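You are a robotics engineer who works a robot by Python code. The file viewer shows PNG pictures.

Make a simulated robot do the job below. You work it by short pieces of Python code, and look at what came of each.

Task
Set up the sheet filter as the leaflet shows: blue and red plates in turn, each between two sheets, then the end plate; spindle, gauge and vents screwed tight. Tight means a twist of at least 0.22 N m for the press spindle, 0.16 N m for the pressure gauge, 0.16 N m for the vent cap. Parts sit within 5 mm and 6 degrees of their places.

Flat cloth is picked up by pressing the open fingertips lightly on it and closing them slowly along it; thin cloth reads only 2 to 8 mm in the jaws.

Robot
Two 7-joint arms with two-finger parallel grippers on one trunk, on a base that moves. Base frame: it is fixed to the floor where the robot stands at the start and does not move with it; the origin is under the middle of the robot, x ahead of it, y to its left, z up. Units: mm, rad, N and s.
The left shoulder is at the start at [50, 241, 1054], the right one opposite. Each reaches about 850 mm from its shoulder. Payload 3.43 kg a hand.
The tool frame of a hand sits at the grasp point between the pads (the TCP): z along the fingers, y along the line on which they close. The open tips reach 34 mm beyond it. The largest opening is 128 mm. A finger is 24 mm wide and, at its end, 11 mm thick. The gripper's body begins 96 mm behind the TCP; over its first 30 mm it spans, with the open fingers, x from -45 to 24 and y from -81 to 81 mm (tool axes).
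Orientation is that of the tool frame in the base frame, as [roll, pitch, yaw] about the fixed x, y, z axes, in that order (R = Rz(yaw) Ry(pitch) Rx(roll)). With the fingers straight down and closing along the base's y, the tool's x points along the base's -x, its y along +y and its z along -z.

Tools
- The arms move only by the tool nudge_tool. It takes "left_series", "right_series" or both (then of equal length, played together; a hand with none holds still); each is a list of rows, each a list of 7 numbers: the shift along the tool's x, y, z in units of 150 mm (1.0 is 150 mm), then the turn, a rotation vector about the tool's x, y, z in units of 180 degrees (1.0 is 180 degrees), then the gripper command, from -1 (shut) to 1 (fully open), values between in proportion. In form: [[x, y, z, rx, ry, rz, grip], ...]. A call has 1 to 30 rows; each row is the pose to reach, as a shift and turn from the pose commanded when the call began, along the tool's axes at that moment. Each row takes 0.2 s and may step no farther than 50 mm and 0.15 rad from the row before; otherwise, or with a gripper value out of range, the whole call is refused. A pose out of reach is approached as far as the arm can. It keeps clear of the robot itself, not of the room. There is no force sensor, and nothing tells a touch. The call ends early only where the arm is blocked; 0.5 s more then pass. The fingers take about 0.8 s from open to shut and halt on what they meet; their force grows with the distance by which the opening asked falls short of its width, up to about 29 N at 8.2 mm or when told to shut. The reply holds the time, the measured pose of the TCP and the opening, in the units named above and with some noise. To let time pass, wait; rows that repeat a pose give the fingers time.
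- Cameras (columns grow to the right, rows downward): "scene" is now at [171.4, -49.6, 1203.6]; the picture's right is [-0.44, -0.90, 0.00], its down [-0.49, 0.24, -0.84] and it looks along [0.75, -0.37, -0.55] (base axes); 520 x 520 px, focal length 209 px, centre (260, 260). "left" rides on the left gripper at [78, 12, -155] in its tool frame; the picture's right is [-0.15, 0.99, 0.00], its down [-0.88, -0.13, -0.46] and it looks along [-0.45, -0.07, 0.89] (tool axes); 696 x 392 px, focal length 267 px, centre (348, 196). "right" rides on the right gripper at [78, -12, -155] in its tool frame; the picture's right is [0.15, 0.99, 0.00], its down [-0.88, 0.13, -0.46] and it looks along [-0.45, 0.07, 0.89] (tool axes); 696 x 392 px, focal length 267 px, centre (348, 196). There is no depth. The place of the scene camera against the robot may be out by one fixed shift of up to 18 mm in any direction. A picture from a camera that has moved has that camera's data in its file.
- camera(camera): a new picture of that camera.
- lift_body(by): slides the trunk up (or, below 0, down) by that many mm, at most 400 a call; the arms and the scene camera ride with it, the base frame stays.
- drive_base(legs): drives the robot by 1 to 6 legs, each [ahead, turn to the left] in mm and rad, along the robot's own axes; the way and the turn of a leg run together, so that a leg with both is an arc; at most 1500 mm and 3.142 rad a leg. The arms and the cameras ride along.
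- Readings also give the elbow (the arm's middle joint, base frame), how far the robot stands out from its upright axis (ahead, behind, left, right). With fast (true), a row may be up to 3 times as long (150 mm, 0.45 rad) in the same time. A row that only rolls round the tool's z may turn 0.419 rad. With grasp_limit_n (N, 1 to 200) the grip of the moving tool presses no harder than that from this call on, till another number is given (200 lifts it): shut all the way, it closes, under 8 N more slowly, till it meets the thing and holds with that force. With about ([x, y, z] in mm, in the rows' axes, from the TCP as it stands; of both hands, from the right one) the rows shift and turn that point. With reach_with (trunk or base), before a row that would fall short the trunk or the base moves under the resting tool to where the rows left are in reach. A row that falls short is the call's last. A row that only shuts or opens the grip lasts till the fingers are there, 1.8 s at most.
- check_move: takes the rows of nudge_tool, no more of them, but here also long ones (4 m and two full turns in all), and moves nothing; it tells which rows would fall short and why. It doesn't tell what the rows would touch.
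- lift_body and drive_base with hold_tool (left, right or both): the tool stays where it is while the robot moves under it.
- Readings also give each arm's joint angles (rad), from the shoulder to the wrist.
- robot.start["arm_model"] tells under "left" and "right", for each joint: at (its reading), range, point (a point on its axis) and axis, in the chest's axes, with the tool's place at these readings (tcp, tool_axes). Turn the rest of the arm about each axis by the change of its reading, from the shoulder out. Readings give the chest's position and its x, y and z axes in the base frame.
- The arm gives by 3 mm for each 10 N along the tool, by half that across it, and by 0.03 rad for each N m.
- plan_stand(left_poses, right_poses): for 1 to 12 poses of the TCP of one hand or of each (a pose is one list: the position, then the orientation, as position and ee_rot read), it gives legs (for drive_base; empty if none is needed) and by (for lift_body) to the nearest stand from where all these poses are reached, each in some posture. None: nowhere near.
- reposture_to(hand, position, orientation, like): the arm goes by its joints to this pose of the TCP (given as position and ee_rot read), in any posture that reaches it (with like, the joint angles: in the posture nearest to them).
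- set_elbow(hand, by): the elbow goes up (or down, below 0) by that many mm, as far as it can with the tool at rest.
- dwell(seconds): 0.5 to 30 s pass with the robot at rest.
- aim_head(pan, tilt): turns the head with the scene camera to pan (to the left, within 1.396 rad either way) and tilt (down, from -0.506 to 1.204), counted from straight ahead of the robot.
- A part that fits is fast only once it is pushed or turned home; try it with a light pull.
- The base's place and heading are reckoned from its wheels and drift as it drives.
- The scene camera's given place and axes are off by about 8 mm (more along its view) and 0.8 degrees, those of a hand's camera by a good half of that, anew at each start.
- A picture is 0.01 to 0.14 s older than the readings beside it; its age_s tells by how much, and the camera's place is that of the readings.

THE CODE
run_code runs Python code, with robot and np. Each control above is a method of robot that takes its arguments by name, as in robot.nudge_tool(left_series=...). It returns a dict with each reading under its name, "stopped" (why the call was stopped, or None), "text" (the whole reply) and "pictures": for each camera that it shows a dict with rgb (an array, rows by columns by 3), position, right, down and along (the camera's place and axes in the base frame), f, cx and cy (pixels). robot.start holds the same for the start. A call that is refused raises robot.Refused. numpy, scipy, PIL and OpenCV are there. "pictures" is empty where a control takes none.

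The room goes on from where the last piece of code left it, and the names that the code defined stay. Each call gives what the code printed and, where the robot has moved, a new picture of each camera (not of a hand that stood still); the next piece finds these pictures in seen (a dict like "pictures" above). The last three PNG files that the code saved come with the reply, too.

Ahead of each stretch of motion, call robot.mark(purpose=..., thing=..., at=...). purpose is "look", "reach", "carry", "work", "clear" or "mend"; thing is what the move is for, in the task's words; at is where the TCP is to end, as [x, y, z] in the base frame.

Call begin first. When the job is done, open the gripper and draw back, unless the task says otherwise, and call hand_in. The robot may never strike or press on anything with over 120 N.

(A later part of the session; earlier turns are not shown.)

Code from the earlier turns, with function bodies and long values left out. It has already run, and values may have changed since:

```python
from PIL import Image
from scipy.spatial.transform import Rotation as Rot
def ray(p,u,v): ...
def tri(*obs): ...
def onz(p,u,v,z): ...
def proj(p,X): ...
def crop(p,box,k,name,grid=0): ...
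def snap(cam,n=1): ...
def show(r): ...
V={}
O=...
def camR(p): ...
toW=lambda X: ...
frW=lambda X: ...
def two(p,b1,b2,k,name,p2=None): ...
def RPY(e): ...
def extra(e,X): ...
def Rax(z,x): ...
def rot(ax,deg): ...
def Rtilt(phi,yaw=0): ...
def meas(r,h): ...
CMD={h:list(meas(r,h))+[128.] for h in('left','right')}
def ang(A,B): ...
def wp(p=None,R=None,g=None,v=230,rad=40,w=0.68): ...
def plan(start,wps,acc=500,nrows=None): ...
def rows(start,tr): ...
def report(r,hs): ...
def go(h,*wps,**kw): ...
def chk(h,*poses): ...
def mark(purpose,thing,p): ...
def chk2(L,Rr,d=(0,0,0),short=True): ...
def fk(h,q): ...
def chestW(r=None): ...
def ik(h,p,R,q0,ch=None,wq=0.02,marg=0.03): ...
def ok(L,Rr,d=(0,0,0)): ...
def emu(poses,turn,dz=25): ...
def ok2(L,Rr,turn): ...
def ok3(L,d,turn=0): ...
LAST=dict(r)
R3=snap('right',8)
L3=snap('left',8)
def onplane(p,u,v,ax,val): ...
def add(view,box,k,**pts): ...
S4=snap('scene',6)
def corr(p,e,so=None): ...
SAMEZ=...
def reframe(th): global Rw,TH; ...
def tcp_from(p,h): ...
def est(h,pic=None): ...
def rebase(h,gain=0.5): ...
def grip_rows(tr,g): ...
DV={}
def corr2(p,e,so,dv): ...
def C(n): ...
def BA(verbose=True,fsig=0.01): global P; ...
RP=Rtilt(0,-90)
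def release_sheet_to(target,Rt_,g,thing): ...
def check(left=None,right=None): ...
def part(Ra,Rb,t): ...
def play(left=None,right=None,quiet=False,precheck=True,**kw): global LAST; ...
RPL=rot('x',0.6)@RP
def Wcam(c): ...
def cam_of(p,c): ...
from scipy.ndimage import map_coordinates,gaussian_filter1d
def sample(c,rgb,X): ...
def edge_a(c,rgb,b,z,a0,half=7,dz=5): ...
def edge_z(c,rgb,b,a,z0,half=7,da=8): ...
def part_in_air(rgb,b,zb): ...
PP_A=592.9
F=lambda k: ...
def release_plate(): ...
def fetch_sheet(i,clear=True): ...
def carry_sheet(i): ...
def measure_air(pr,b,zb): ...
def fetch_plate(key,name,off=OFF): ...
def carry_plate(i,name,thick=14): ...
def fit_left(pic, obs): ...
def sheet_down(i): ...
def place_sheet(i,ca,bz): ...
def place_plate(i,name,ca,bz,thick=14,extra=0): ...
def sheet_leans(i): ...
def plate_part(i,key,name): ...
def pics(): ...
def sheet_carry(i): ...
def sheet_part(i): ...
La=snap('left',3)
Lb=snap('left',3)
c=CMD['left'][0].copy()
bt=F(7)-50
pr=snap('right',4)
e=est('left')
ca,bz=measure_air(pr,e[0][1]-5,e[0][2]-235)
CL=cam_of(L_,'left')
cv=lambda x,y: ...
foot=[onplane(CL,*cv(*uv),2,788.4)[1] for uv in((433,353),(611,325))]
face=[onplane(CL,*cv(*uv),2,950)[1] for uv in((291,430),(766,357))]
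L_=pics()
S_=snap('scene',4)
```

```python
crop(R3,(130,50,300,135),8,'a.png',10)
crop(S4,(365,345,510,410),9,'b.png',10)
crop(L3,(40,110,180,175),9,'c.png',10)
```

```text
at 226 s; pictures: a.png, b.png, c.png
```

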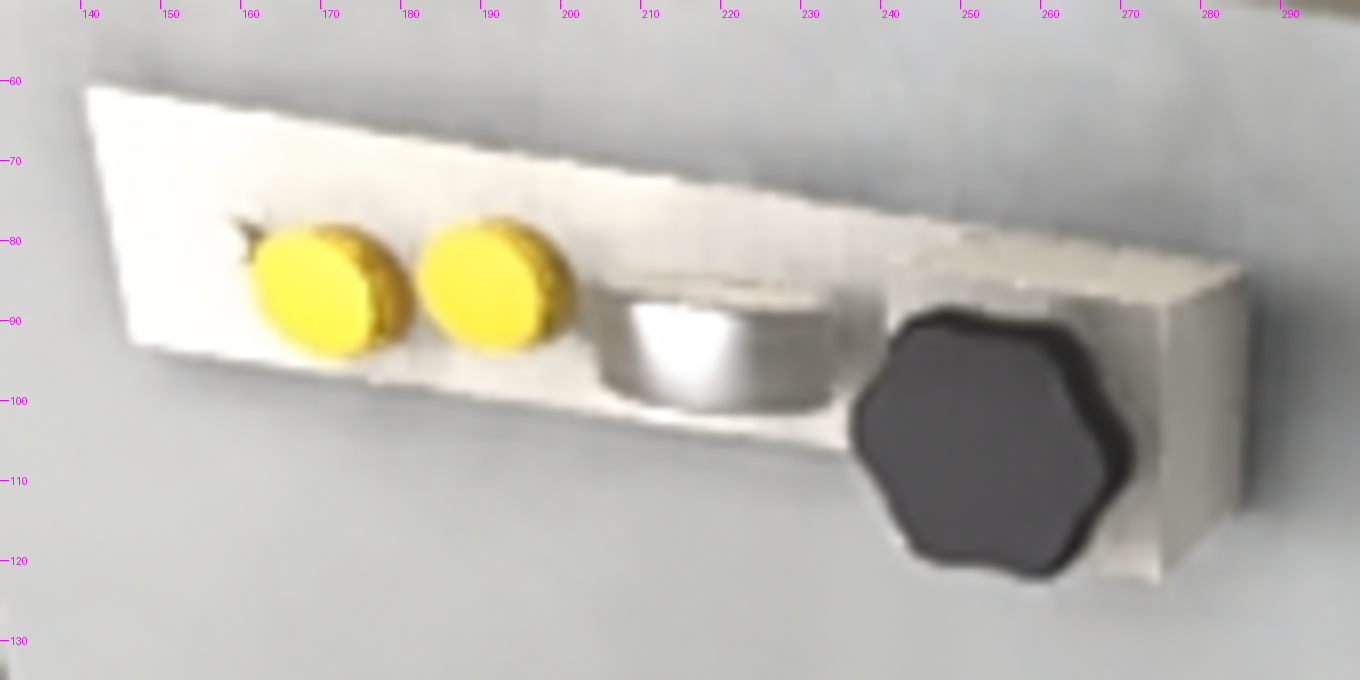

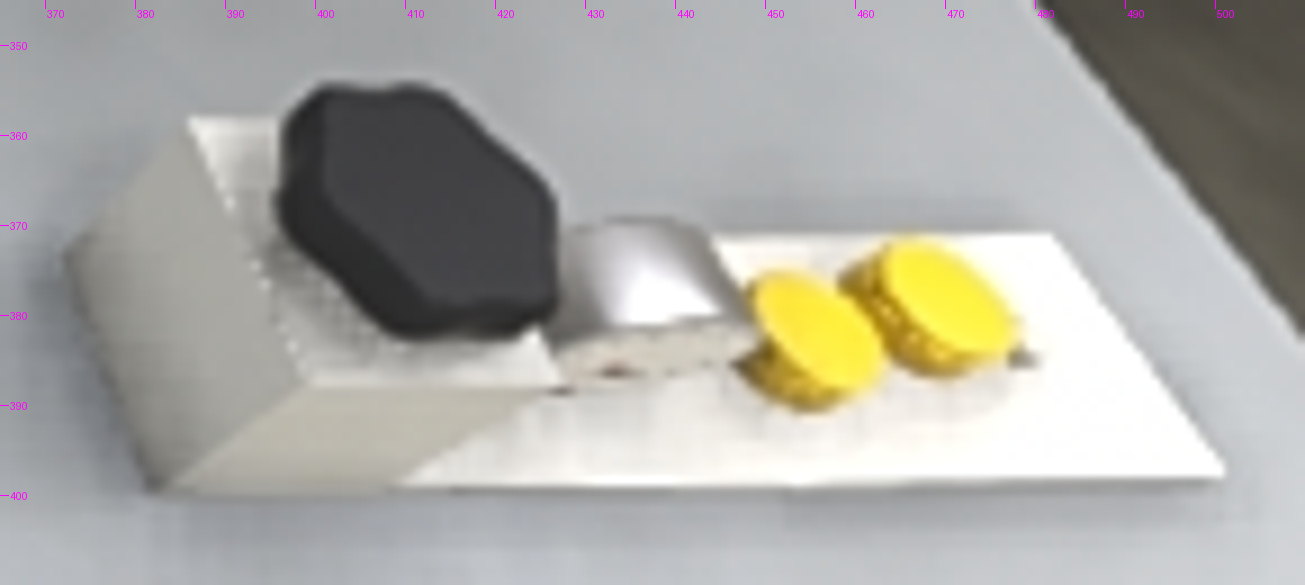

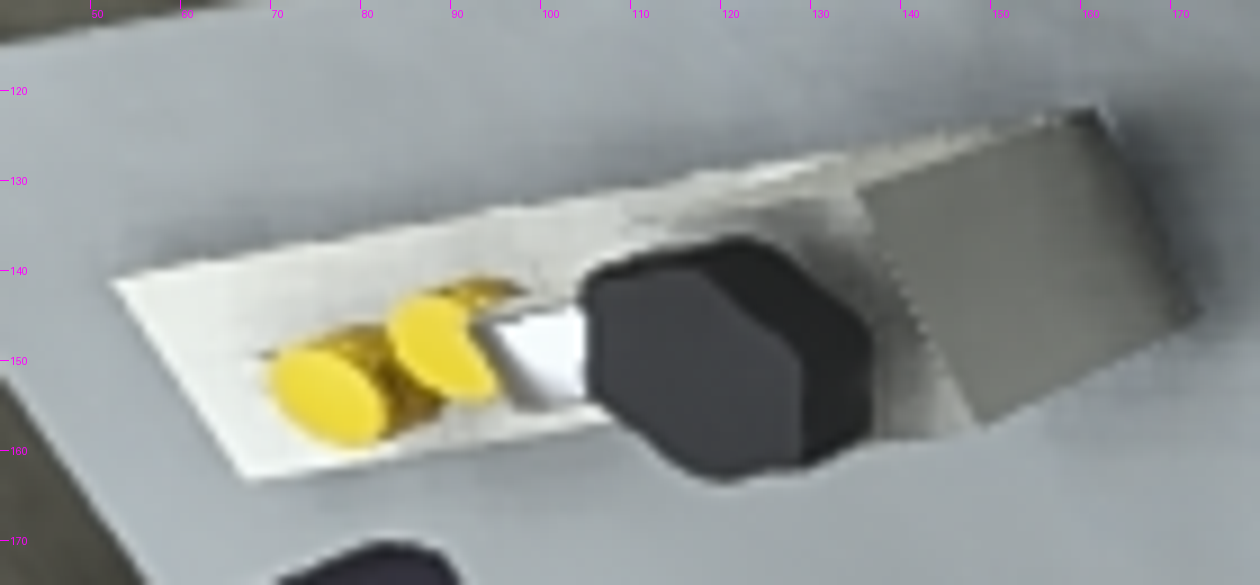

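```python
for k in('blockFLtop','blockBLtop'): O.pop(k,None)
add('R3',(130,50),8,kblFL=(1166,305),kblBL=(1160,583),ktrFR=(84,85),ktrBR=(131,345),knob=(978,447),kcap1=(478,286),kcap2=(310,293),kspot=(243,228))
add('S4',(365,345),9,kblFL=(311,386),kblBL=(187,117),ktrFR=(1226,478),ktrBR=(1050,233),knob=(440,195),kcap1=(818,334),kcap2=(948,295),kspot=(1028,358))
add('L3',(40,110),9,kblFL=(855,190),kblBL=(980,425),ktrFR=(110,283),ktrBR=(245,480),knob=(693,375),kcap1=(443,350),kcap2=(329,397),kspot=(268,355))
add('R2',(70,30),6,kblFL=(862,296),kblBL=(874,504),ktrFR=(73,116),ktrBR=(124,316),knob=(703,397),kcap1=(378,273),kcap2=(249,277),kspot=(203,227))
SAMEZ+=[['kblFL','kblBL'],['ktrFR','ktrBR'],['kcap1','kcap2']]
BA(verbose=['k','nut'])
CR=Wcam(C('R6'));c3=Wcam(C('R3'));zk=toW(P['knob'])[2]
for uv in((852,425),(925,318),(1050,340),(1107,465),(1045,578),(925,560)): X=onplane(c3,130+uv[0]/8,50+uv[1]/8,2,zk);d=X-toW(P['knob']);print(X,np.hypot(*d[:2]).round(1),np.degrees(np.arctan2(d[1],d[0])).round(1))
print('blockFR',onplane(Wcam(C('S4')),365+562/9,345+385/9,2,toW(P['kblFL'])[2]))
for bb in(-214,-216,-218): print('nutR',onplane(CR,*O['nutR']['R6'],1,bb))
# envelope of the hand from a scene picture
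Sx=snap('scene',6);crop(Sx,(380,225,520,345),9,'a.png',10);crop(Sx,(170,110,330,330),5.5,'b.png',10)
```

```text
scene [13.52  0.28 20.46] [ 0.45  0.06 -0.05] f% 0.62
right [-0.92 -0.13 13.71] [-0.71  0.34 -0.5 ] f% 0.26
left [-4.02  0.47 -5.34] [-0.17  0.2   0.2 ] f% 0.14
cost 173.2010241692513 841
nutL        [ 594.2 -193.2  889. ] 4 {}
kblFL       [ 484.4 -394.9  833.9] 4 {}
kblBL       [ 543.7 -394.8  833.9] 4 {}
ktrFR       [ 484.8 -671.6  752.3] 4 {}
ktrBR       [ 543.8 -672.1  752.3] 4 {}
knob        [ 513.3 -425.2  866.3] 4 {}
kcap1       [ 513.4 -573.9  770.7] 4 {}
kcap2       [ 521.4 -614.1  770.7] 4 {}
kspot       [ 510.2 -634.1  760. ] 4 {}
[ 512.48 -450.87  866.34] 25.7 -91.9
[ 489.24 -435.42  866.34] 26.2 -157.1
[ 489.69 -410.46  866.34] 27.9 148.0
[ 512.68 -398.72  866.34] 26.5 91.4
[ 538.14 -411.52  866.34] 28.3 28.9
[ 538.11 -436.72  866.34] 27.3 -24.9
blockFR [ 483.8  -453.57  833.88]
nutR [ 594.33 -214.    891.84]
nutR [ 594.26 -216.    893.36]
nutR [ 594.18 -218.    894.88]
at 226 s; pictures: a.png, b.png
```

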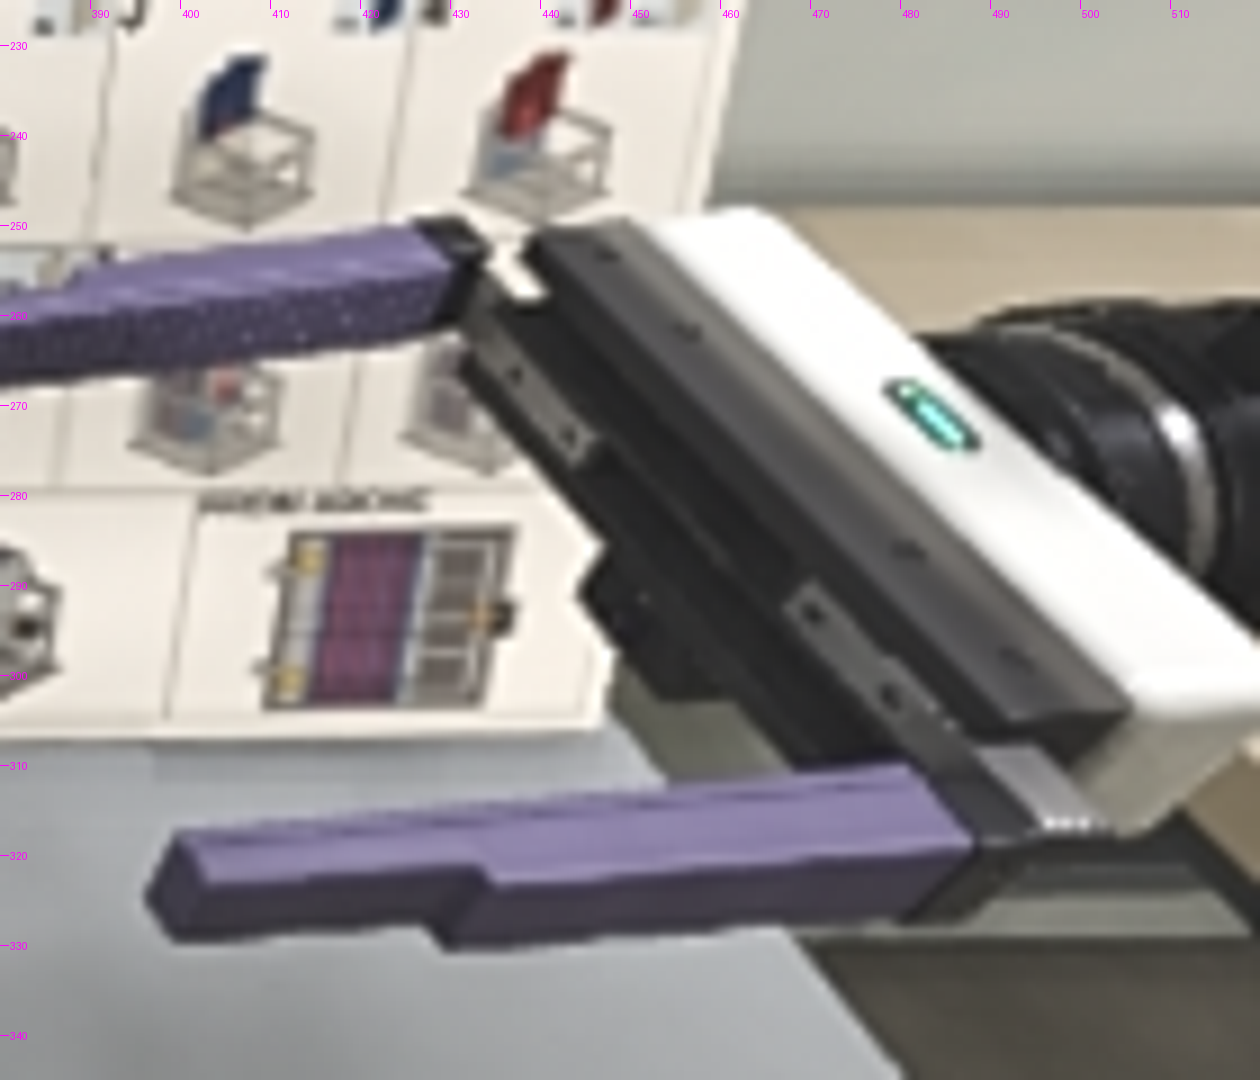

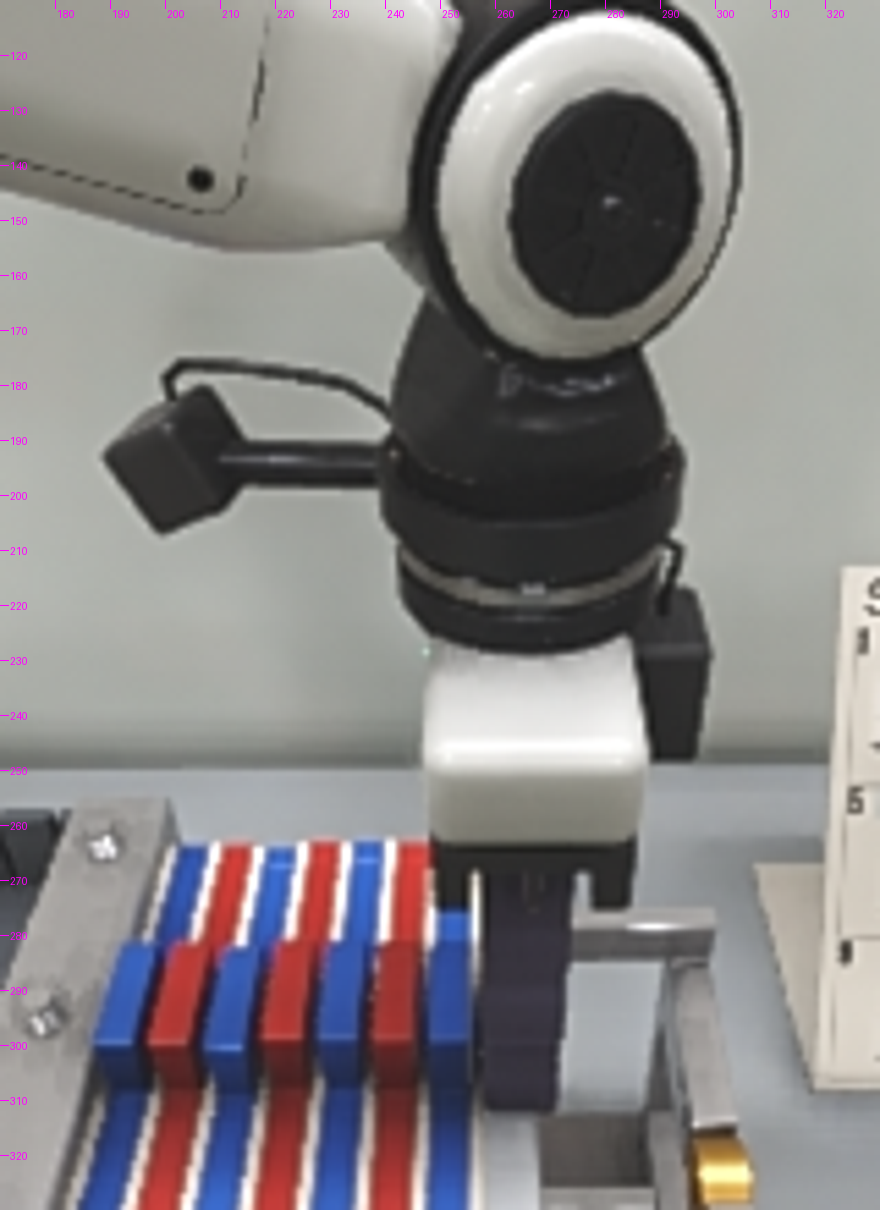

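```python
RK=Rax((0,0,-1),(0,1,0))
p=CMD['left'][0]+[0,-2,0]
mark('clear','end plate',p+[0,0,110])
play(left=[(p,RP,58)]*3,quiet=True,precheck=False);assert LAST['left_opening']>50
rebase('right',0.6)
mark('reach','press spindle',(513.3,-425.2,935))
tr=plan(CMD['right'],[wp((513.3,-425.2,935),RK,74)])
tl=plan(CMD['left'],[wp(p+[0,0,40],v=120,rad=10),wp((594,-119,1140),RP,110,v=150)])
r=play(left=tl,right=tr)
R12=snap('right',6);L12=snap('left',6);S12=snap('scene',6)
crop(R12,(220,60,480,290),5,'a.png',10)
crop(L12,(190,0,520,270),4,'b.png',10)
rebase('right',0)
```

```text
rebase right dp [ 1.93 -1.49 -0.71] dR [ 2.74  0.06 -5.03] (cam-read [ 0.66  0.42 -2.01] [-0.73  2.35 -3.46] )
left t=231.1 W=[ 592.9  -117.15 1136.  ] dp=[-1.1   1.85 -4.  ] dR(mrad,W)=[-1.   -1.59 -0.8 ] open=109.9 q=[2.238, 0.075, -1.911, 1.377, 2.279, -1.473, -0.417] chest=1202.0
right t=231.1 W=[ 512.52 -425.    934.2 ] dp=[-0.78  0.2  -0.8 ] dR(mrad,W)=[-4.   -4.59 -0.79] open=78.0 q=[1.559, 1.332, -1.667, 2.168, -1.642, 1.482, -0.74] chest=1202.0
rebase right dp [-0.06  0.55 -0.29] dR [-4.9  -4.81 -1.89] (cam-read [1.43 0.71 1.01] [-1.8  -0.44 -2.21] )
at 231 s; pictures: scene, right, left, a.png, b.png
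```

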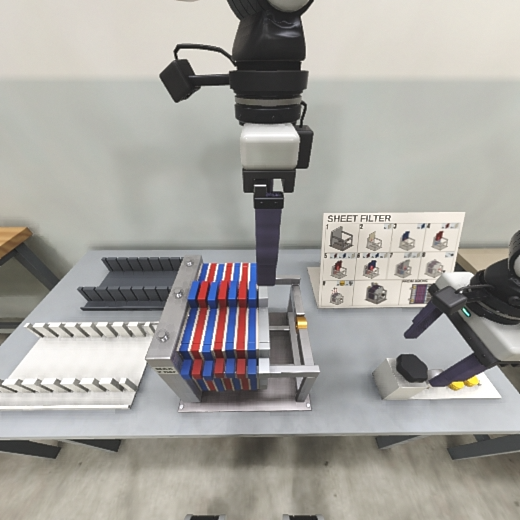

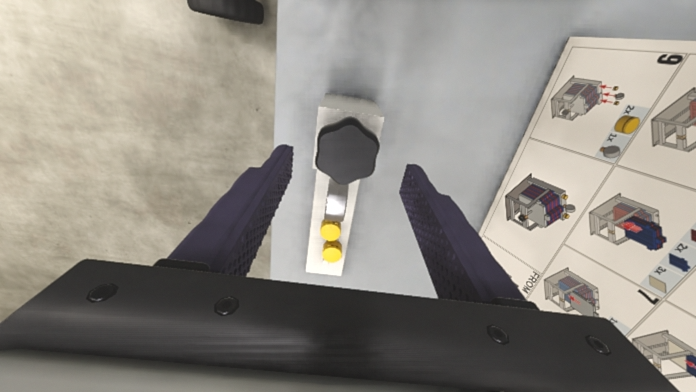

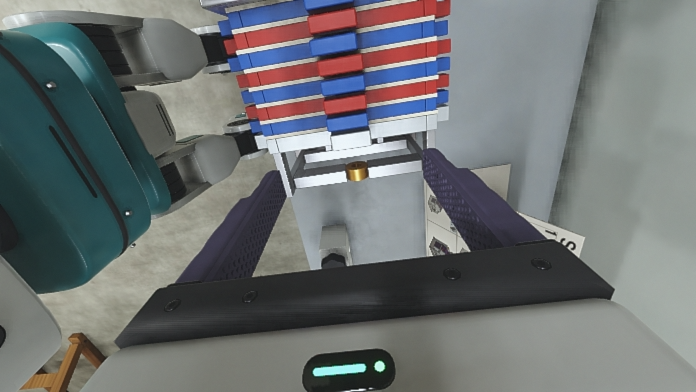

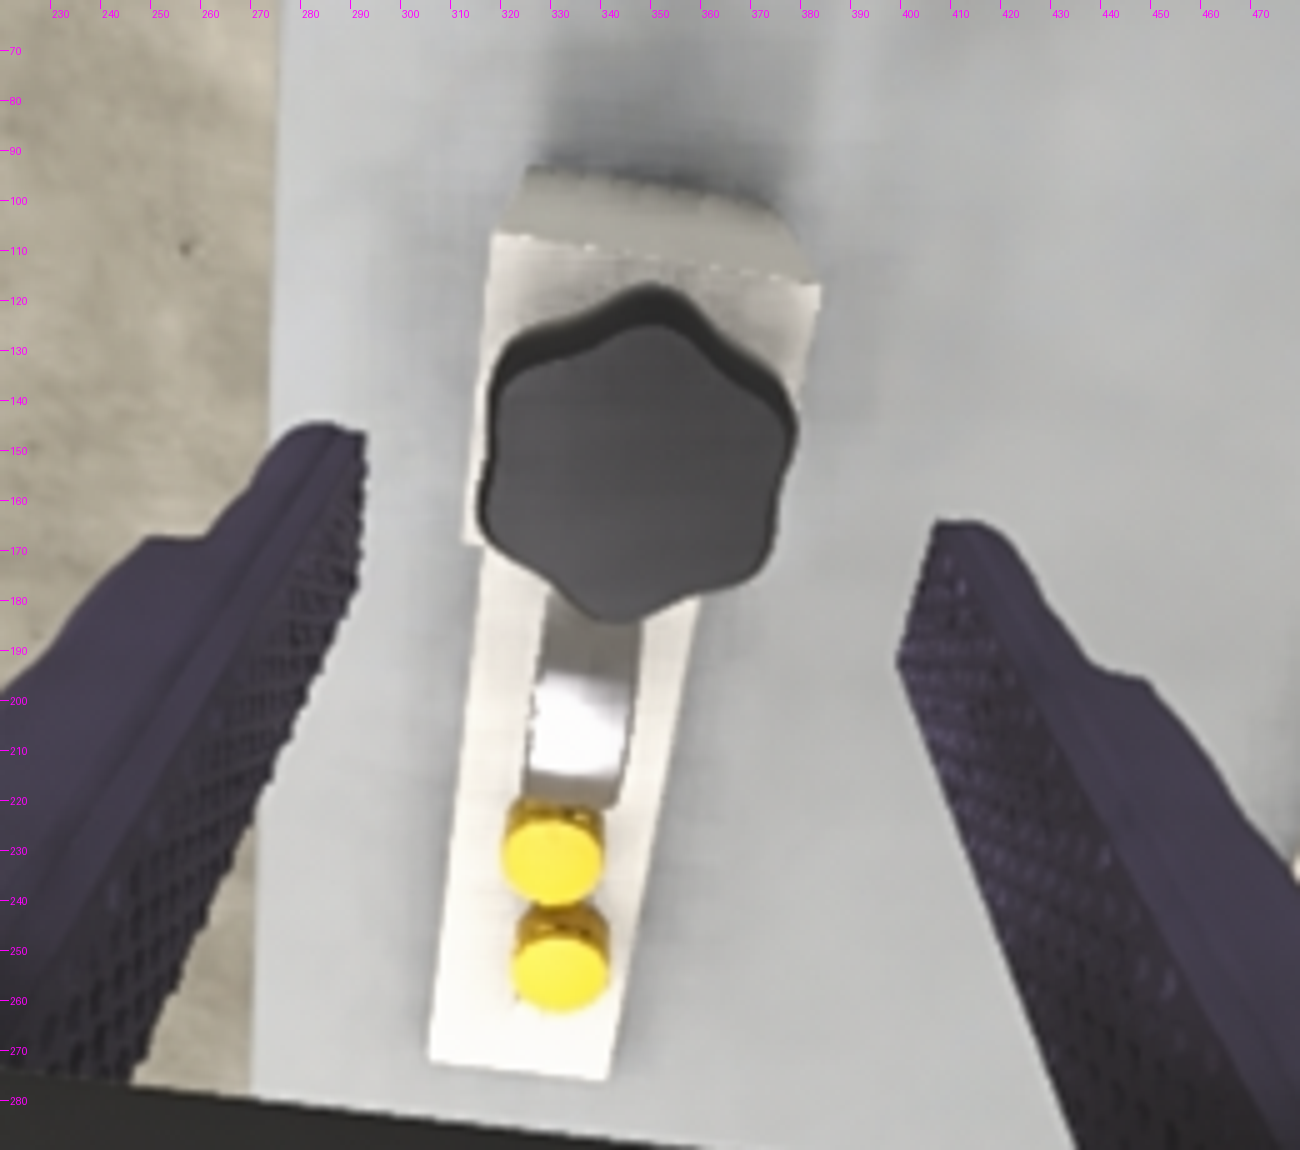

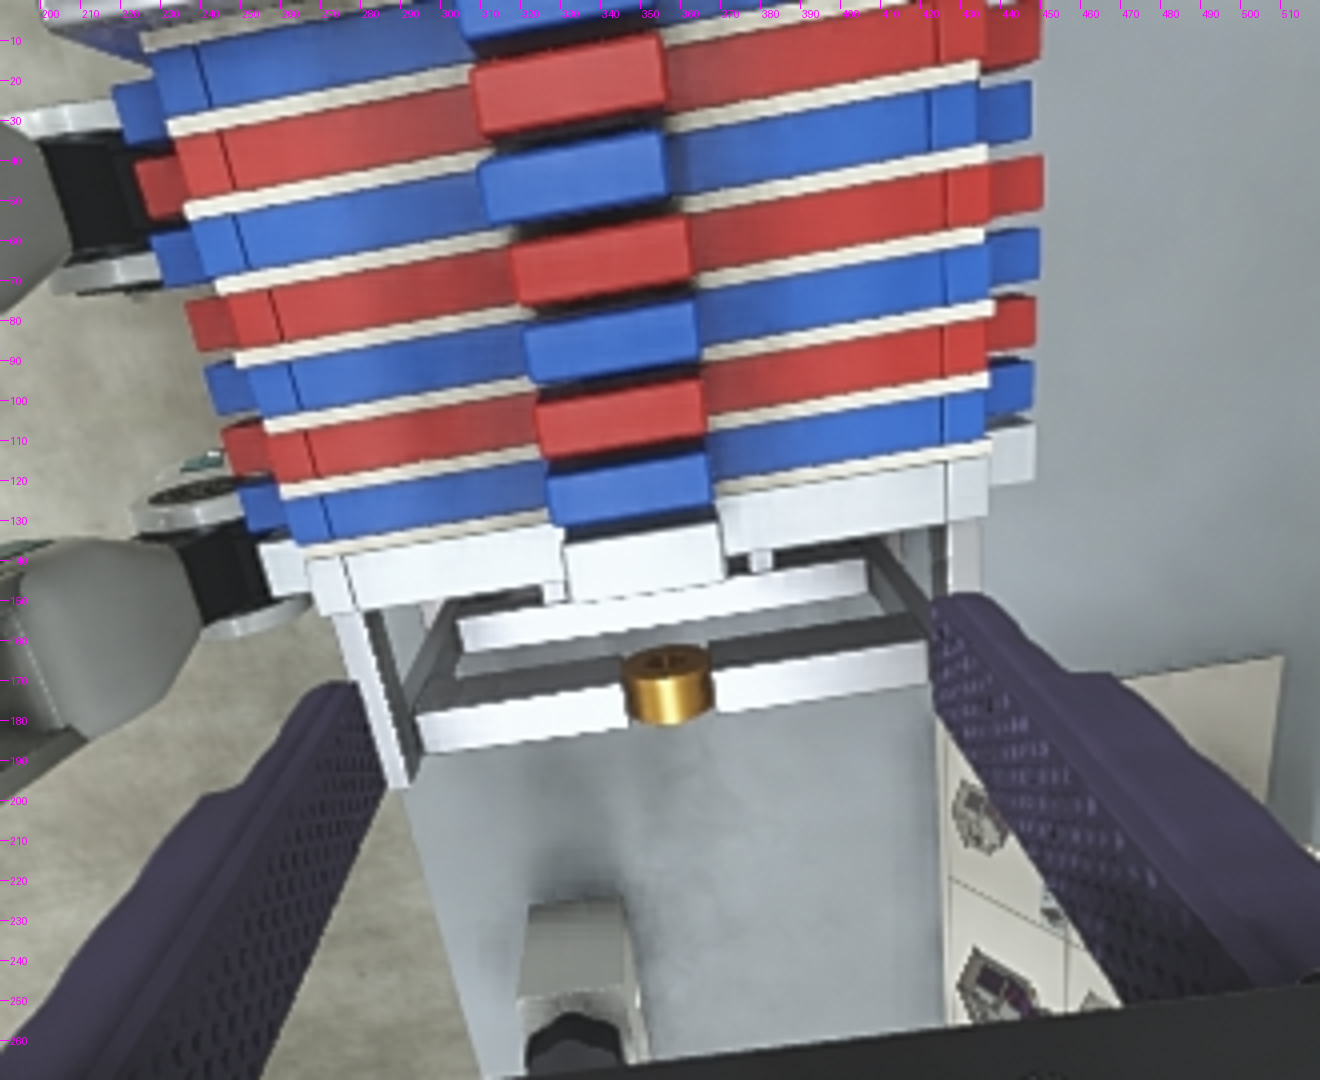

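```python
V['R12']=('right',R12)
add('R12',(220,60),5,kblFL=(493,233),kblBL=(821,285),ktrFR=(428,1062),ktrBR=(607,1080),kcap1=(552,862),kcap2=(559,975),knob=(636,478))
BA(verbose=['k','nut'])
c=Wcam(C('R12'));zk=toW(P['knob'])[2]
def radial(c,rgb,ctr,z,r0,r1,angs):
    out=[]
    for an in angs:
        rr=np.arange(r0,r1,0.1);X=np.stack([ctr[0]+rr*np.cos(an),ctr[1]+rr*np.sin(an),np.full_like(rr,z)],-1)
        pr=sample(c,rgb,X);g=np.linalg.norm(gaussian_filter1d(pr,4,axis=0,order=1),axis=1);out.append((rr,pr,g))
    return out
angs=np.radians(np.arange(0,360,5));rs=[]
for rr,pr,g in radial(c,R12['rgb'],toW(P['knob']),zk,18,32,angs):
    l=pr.mean(1);base=l[:10].mean();k=np.argmax(np.abs(l-base)>14);rs.append(rr[k])
rs=np.array(rs);A_=np.c_[np.ones_like(angs),np.cos(angs),np.sin(angs),np.cos(6*angs),np.sin(6*angs)];co=np.linalg.lstsq(A_,rs,rcond=None)[0];print(co,np.degrees(np.arctan2(co[4],co[3]))/6,rs.round(1))
print('knob bottom lobe',[onplane(c,220+653/5,60+283/5,1,bb) for bb in(-397,-398,-399)])
for uv in((549,597),(523,795),(645,622),(617,805)): print('gauge',[onplane(c,220+uv[0]/5,60+uv[1]/5,2,z) for z in(800,)])
```

```text
scene [13.43  0.24 20.28] [ 0.43  0.08 -0.03] f% 0.57
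right [-0.89 -0.09 12.99] [-0.72  0.34 -0.48] f% 0.27
left [-4.02  0.52 -5.41] [-0.16  0.19  0.22] f% 0.13
cost 178.69770186752444 861
nutL        [ 594.1 -193.2  889. ] 4 {}
kblFL       [ 484.2 -396.5  831.7] 5 {}
kblBL       [ 543.7 -396.3  831.7] 5 {}
ktrFR       [ 484.7 -674.5  749.7] 5 {}
ktrBR       [ 543.8 -674.7  749.7] 5 {}
knob        [ 513.6 -426.3  864.8] 5 {}
kcap1       [ 513.7 -576.4  767.9] 5 {}
kcap2       [ 521.4 -616.8  767.9] 5 {}
kspot       [ 510.2 -636.7  757.4] 4 {}
[24.73  0.48 -0.53 -1.62  0.11] 29.348221694346602 [23.6 24.7 25.1 25.1 25.8 26.4 26.3 25.9 25.3 24.4 23.5 23.1 23.  23.2 23.8 24.6 25.3 25.7 25.8 25.5 24.9 24.2 23.5 22.7 22.6 22.7 23.5 23.9 24.8 25.4 25.7
 25.5 24.6 24.1 23.4 22.8 22.6 22.9 23.2 24.1 24.9 25.5 25.7 25.5 25.7 24.8 24.  23.5 23.4 23.9 24.8 25.8 26.8 27.5 27.2 27.2 26.6 25.  24.2 23.7 23.3 23.5
 24.1 24.9 25.9 26.8 27.3 27.2 25.8 24.9 24.1 23.8]
knob bottom lobe [array([ 512.58, -397.  ,  850.72]), array([ 512.82, -398.  ,  845.72]), array([ 513.05, -399.  ,  840.73])]
gauge [array([ 502.8 , -479.91,  800.  ])]
gauge [array([ 503.12, -534.07,  800.  ])]
gauge [array([ 525.41, -482.8 ,  800.  ])]
gauge [array([ 526.47, -533.46,  800.  ])]
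at 231 s; pictures: none, as the robot has not moved
```

```python
rebase('right',0.7)
KN=np.array([514.0,-426.7,880.5])
mark('reach','press spindle',KN)
r=play(right=grip_rows(plan(CMD['right'],[wp(KN+[0,0,30],RK,66,v=130,rad=10),wp(KN,v=90)]),0))
e=est('right');print(e[0],1000*Rot.from_matrix(e[1]@RK.T).as_rotvec())
R13=snap('right',4);crop(R13,(260,90,440,250),5,'a.png',10)
```

```text
rebase right dp [-0.06  0.55 -0.29] dR [-4.9  -4.81 -1.89] (cam-read [1.43 0.71 1.01] [-1.8  -0.44 -2.21] )
right t=233.4 W=[ 515.11 -426.23  878.5 ] dp=[ 1.11  0.47 -2.  ] dR(mrad,W)=[ 1.   -3.59  0.2 ] open=55.1 q=[1.433, 1.309, -1.724, 2.121, -1.756, 1.344, -0.744] chest=1202.0
[ 514.39 -426.05  878.98] [ 0.43 -3.81 -1.23]
at 233 s; pictures: scene, right, a.png
```

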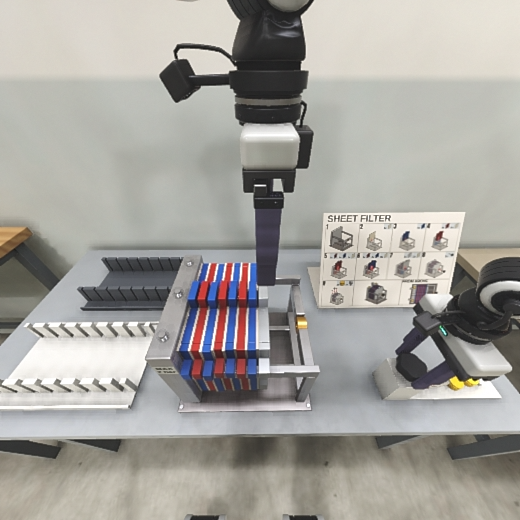

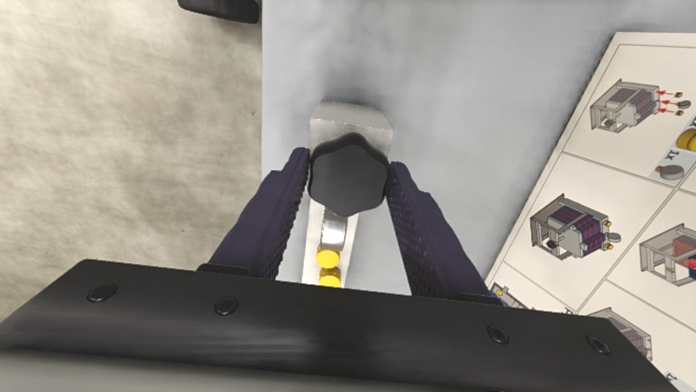

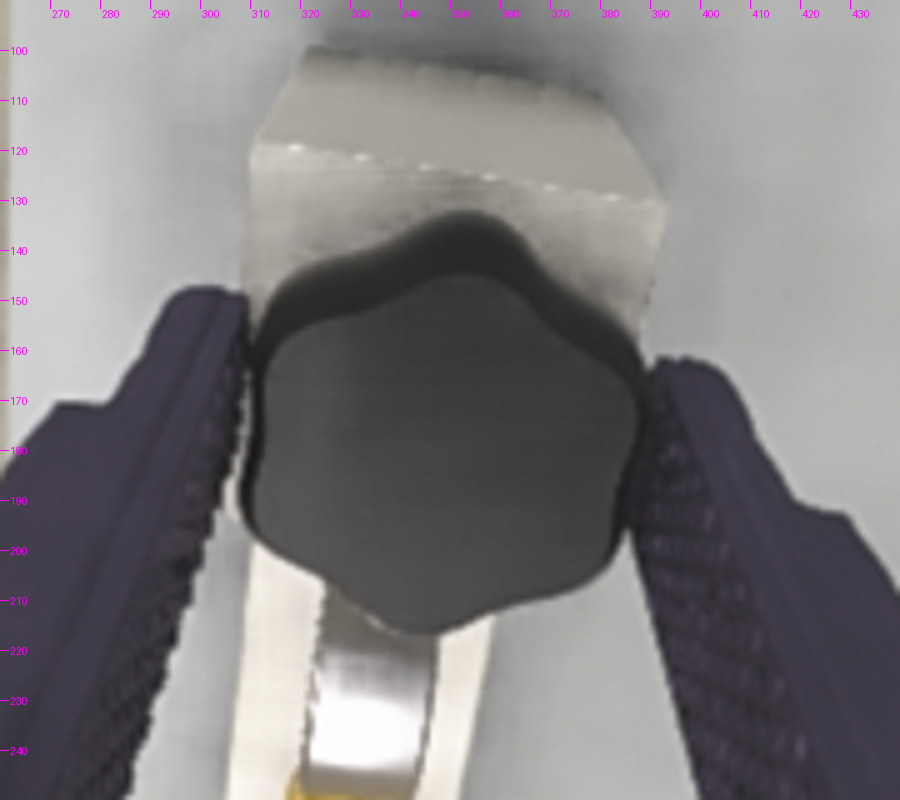

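```python
def RI(psi): return rot('y',psi)@Rax((0,1,0),(0,0,1))
NA,NZ=594.2,889.0
c=CMD['right'][0].copy()
mark('carry','press spindle',(NA,-368,NZ))
r=go('right',wp(c+[0,0,90],v=110,rad=0),wp(c+[0,0,122],v=150,rad=15),wp((570,-395,965),part(RK,RI(0),0.6),rad=40),wp((NA,-368,NZ),RI(0),v=150))
R14=snap('right',6);L14=snap('left',6);S14=snap('scene',6)
crop(R14,(260,60,440,240),5,'a.png',10)
crop(L14,(290,140,430,270),7,'b.png',10)
crop(S14,(280,290,420,370),9,'c.png',10)
rebase('right',0)
```

```text
right t=237.5 W=[ 594.62 -367.27  888.8 ] dp=[ 0.42  0.73 -0.2 ] dR(mrad,W)=[-4.64  1.22  2.8 ] open=55.1 q=[0.906, 0.925, -1.587, 0.887, 0.0, 1.614, -2.248] chest=1202.0
rebase right dp [ 0.25  1.03 -0.94] dR [-5.06  1.85  3.31] (cam-read [-0.32  0.6  -1.48] [-0.84  1.26  1.02] )
at 237 s; pictures: scene, right, a.png, b.png, c.png
```

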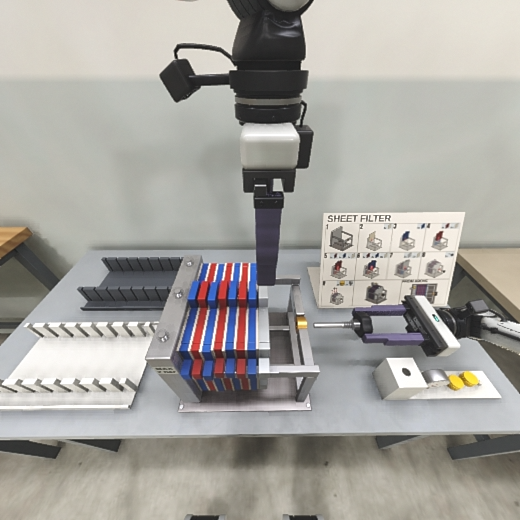

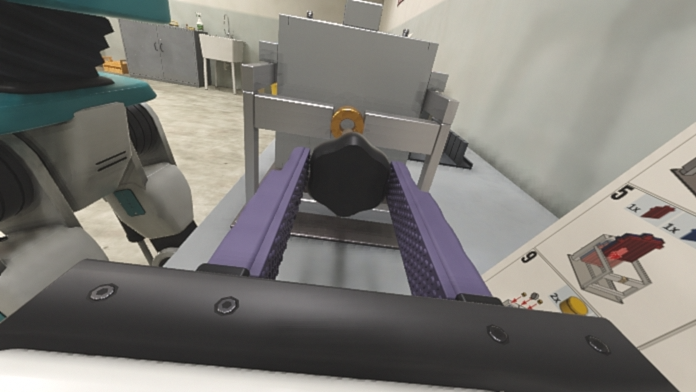

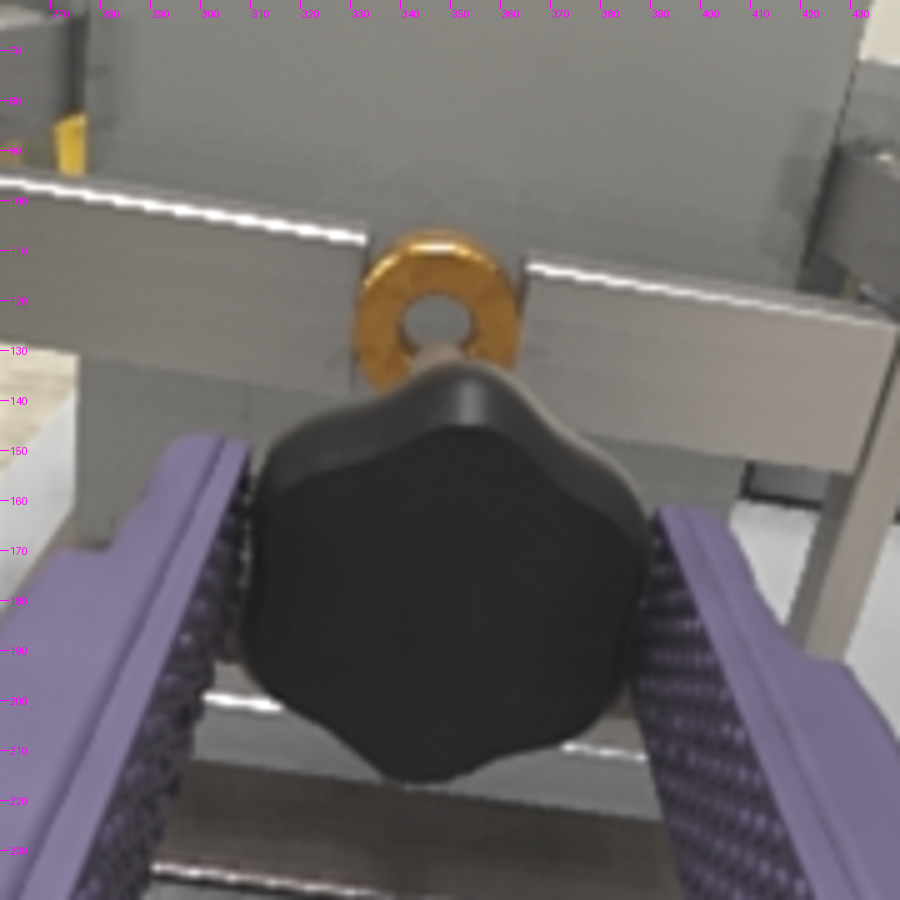

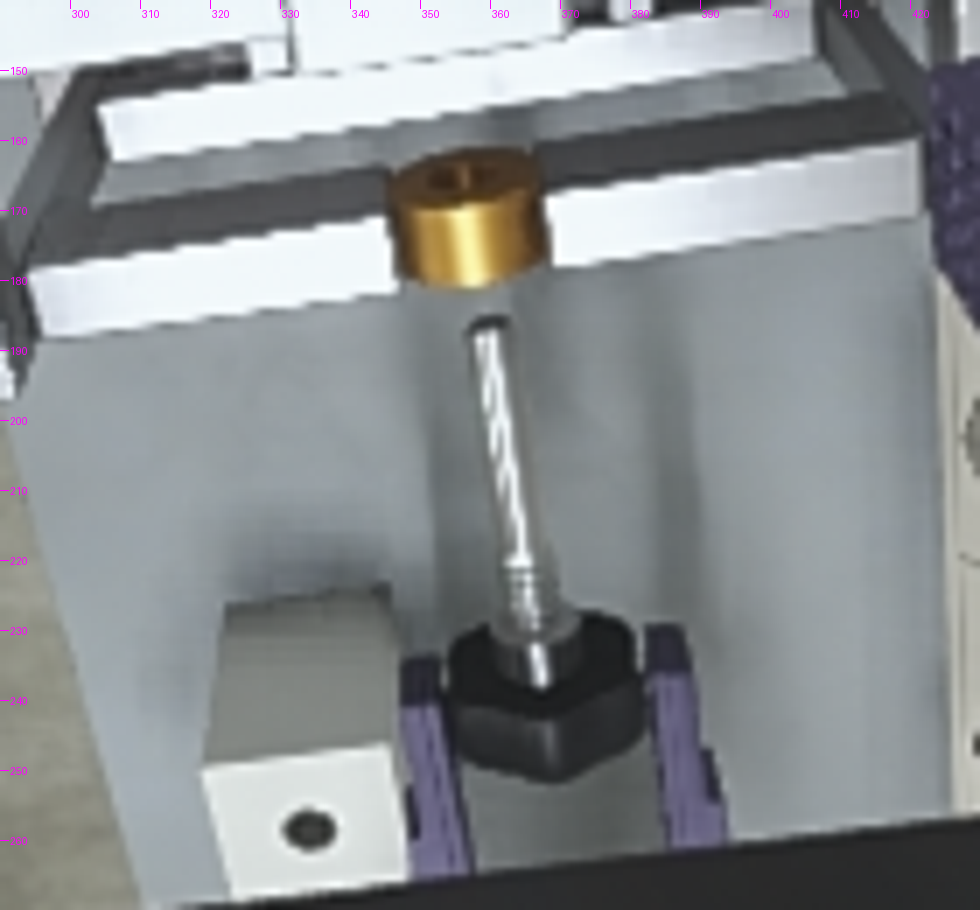

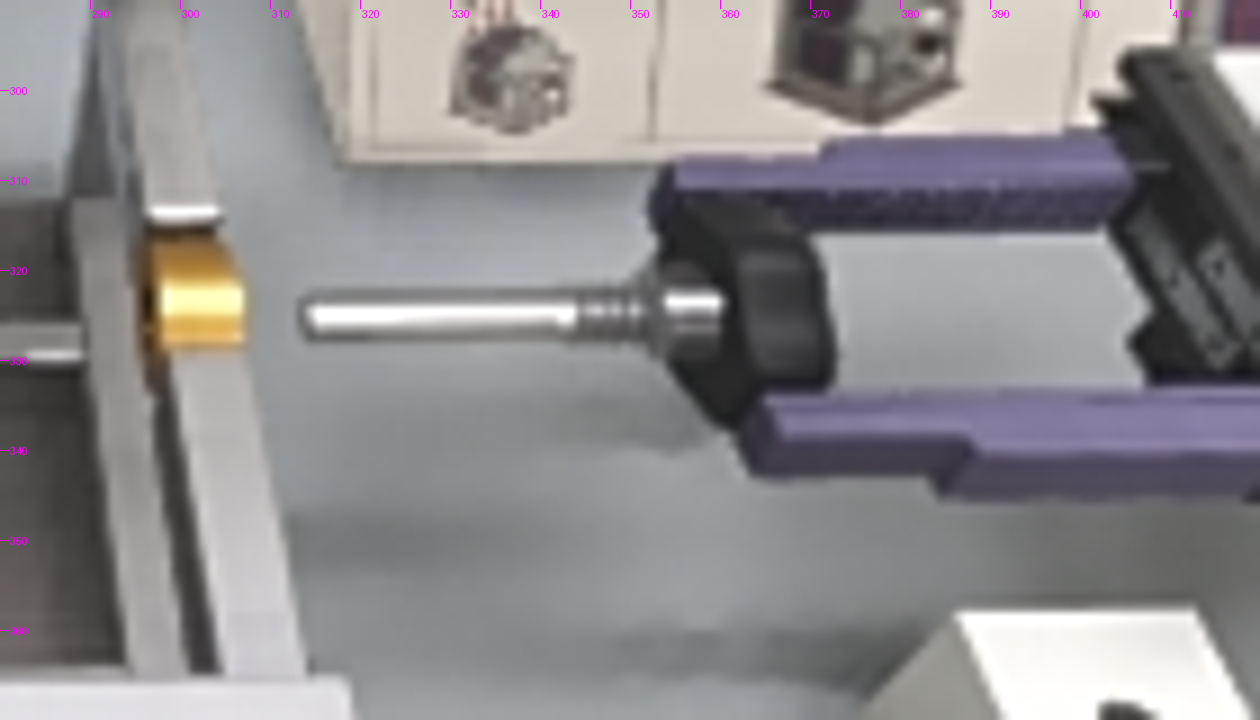

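```python
V['R14']=('right',R14);V['L14']=('left',L14);V['S14']=('scene',S14)
add('R14',(260,60),5,nutR=(437.5,330),tip=(436,370),bmL=(366,240),bmR=(527,266))
add('L14',(290,140),7,nutL=(464,180),tip=(489,326),hub=(537,627),kblFL=(203,769),kblBL=(388,744),bmL=(399,294),bmR=(552,268))
add('S14',(280,290),9,tip=(306,317),hub=(655,312),kblBL=(953,610),bmR=(221,213))
add('R6',(270,40),8,bmL=(417,1140),bmR=(627,1168))
SAMEZ+=[['bmL','bmR'],['nutL','nutR']]
BA(verbose=['tip','hub','nut','bm','kbl'])
print(DV['R14'],DV['L14'],est('right')[0])
cr=Wcam(C('R14'))
print('hole',onplane(cr,260+400/5,60+328/5,1,-212),onplane(cr,260+473/5,60+332/5,1,-212))
```

```text
scene [13.34  0.2  20.12] [ 0.41  0.1  -0.03] f% 0.6
right [-0.77 -0.02 12.73] [-0.7   0.35 -0.47] f% 0.31
left [-3.98  0.53 -5.42] [-0.15  0.16  0.23] f% 0.15
cost 183.53056940692366 917
nutR        [ 594.1 -212.4  890.3] 2 {}
nutL        [ 593.8 -192.6  890.3] 5 {}
kblFL       [ 484.3 -396.6  831.4] 6 {}
kblBL       [ 543.7 -396.4  831.4] 7 {}
tip         [ 594.4 -232.4  886.8] 3 {}
bmL         [ 575.9 -211.5  906.8] 3 {}
bmR         [ 611.1 -210.8  906.8] 4 {}
hub         [ 595.5 -321.5  886.7] 2 {}
[ 0.5  -0.2   0.15  0.   -0.   -0.  ] [-0.14  0.34 -0.08  0.    0.   -0.  ] [ 594.45 -366.97  888.06]
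hole [ 585.78 -212.    889.42] [ 601.85 -212.    891.08]
at 237 s; pictures: none, as the robot has not moved
```

```python
c=CMD['right'][0].copy();SA,SZ=c[0]-0.6,c[2]+3.3;BF=c[1]+108.5
print(SA,SZ,BF)
def st(tag=''):
    p,R,_,_=est('right');c=CMD['right'];rv=1000*Rot.from_matrix(R@c[1].T).as_rotvec()
    print(tag,'W',p,'dp',p-c[0],'dR',rv,'open',LAST['right_opening'],'q',LAST['right_joint angles']);return p,rv
mark('carry','press spindle',(SA,BF-15,SZ))
r=go('right',wp((SA,c[1]+9,SZ),v=40,rad=3),wp((SA,c[1]+30,SZ),v=35,rad=0),wp((SA,BF-25,SZ),v=70,rad=0),wp((SA,BF-15,SZ),v=25),quiet=True);st()
def spics():
    L_=snap('left',4);S_=snap('scene',4);R_=snap('right',3)
    import io
    ims=[]
    for pp,b,k in((L_,(310,130,410,230),6),(S_,(255,295,355,355),7),(R_,(280,100,420,240),4.3)):
        f=io.BytesIO();f.name='x.png';crop(pp,b,k,f,10);f.seek(0);ims.append(Image.open(f))
    im=Image.new('RGB',(sum(i.width for i in ims),602));x=0
    for i in ims: im.paste(i,(x,0));x+=i.width
    im.save('a.png');return L_,S_,R_
_=spics()
```

```text
593.6 892.3 -259.5
 W [ 592.16 -283.34  890.59] dp [-1.44 -8.84 -1.71] dR [0.68 4.57 2.54] open 55.1 q [0.909, 0.923, -1.59, 1.169, 0.003, 1.333, -2.246]
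at 240 s; pictures: scene, right, a.png
```

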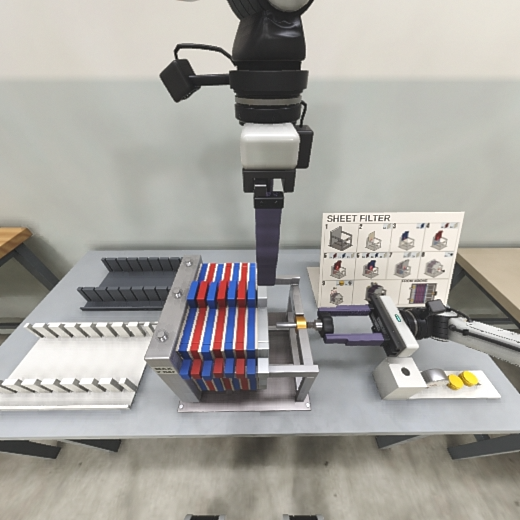

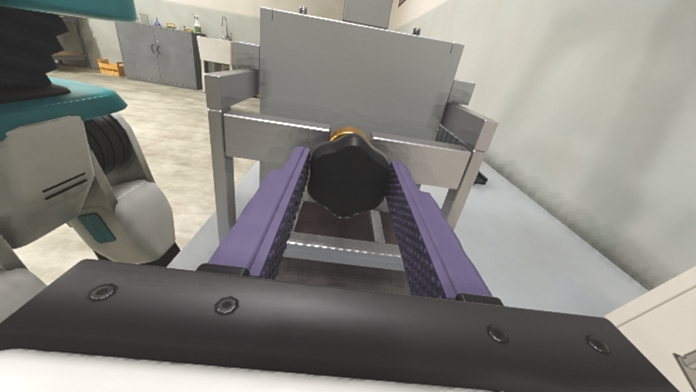

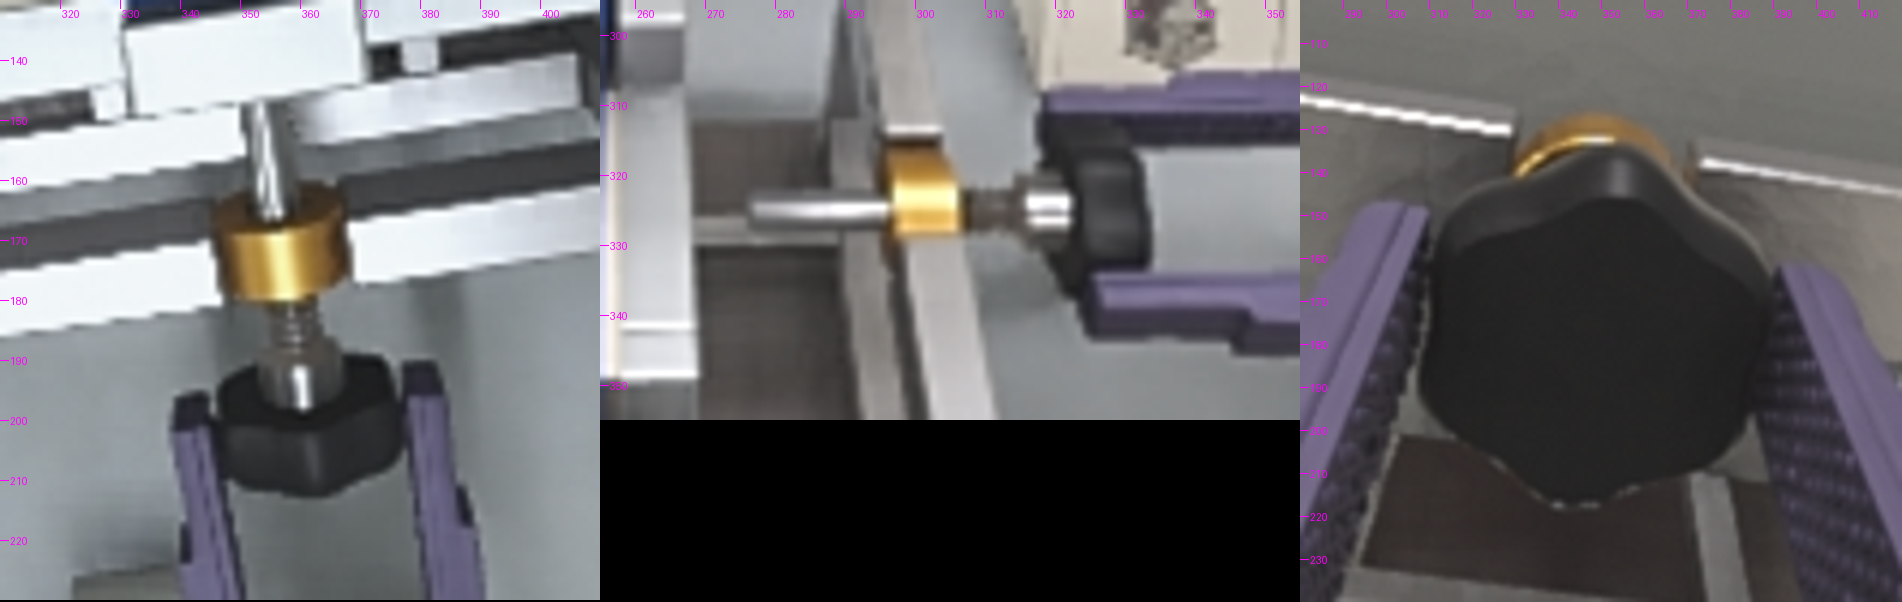

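```python
SA,SZ=592.9,891.5
def rollrows(p,R0,deg,g,maxstep=23.5):
    # eased pure roll about the tool z
    n=int(np.ceil(abs(deg)/maxstep+0.9));w=np.ones(n);w[0]=w[-1]=0.55 if n>2 else 1;t=np.cumsum(w)/w.sum()
    return [(np.array(p,float),R0@rot('z',deg*x),g) for x in t]
p=np.array([SA,-279.5,SZ])
mark('work','press spindle',p)
tr=[(p,RI(0),0)]+rollrows(p,RI(0),102,0)
r=play(right=tr,quiet=True);st()
_=spics()
```

```text
W [ 594.04 -281.7   889.01] dp [ 1.14 -2.2  -2.49] dR [ 1.6   2.26 -0.82] open 55.1 q [1.103, 0.901, -1.934, 1.171, 0.223, 1.344, -0.6]
at 242 s; pictures: scene, right, a.png
```

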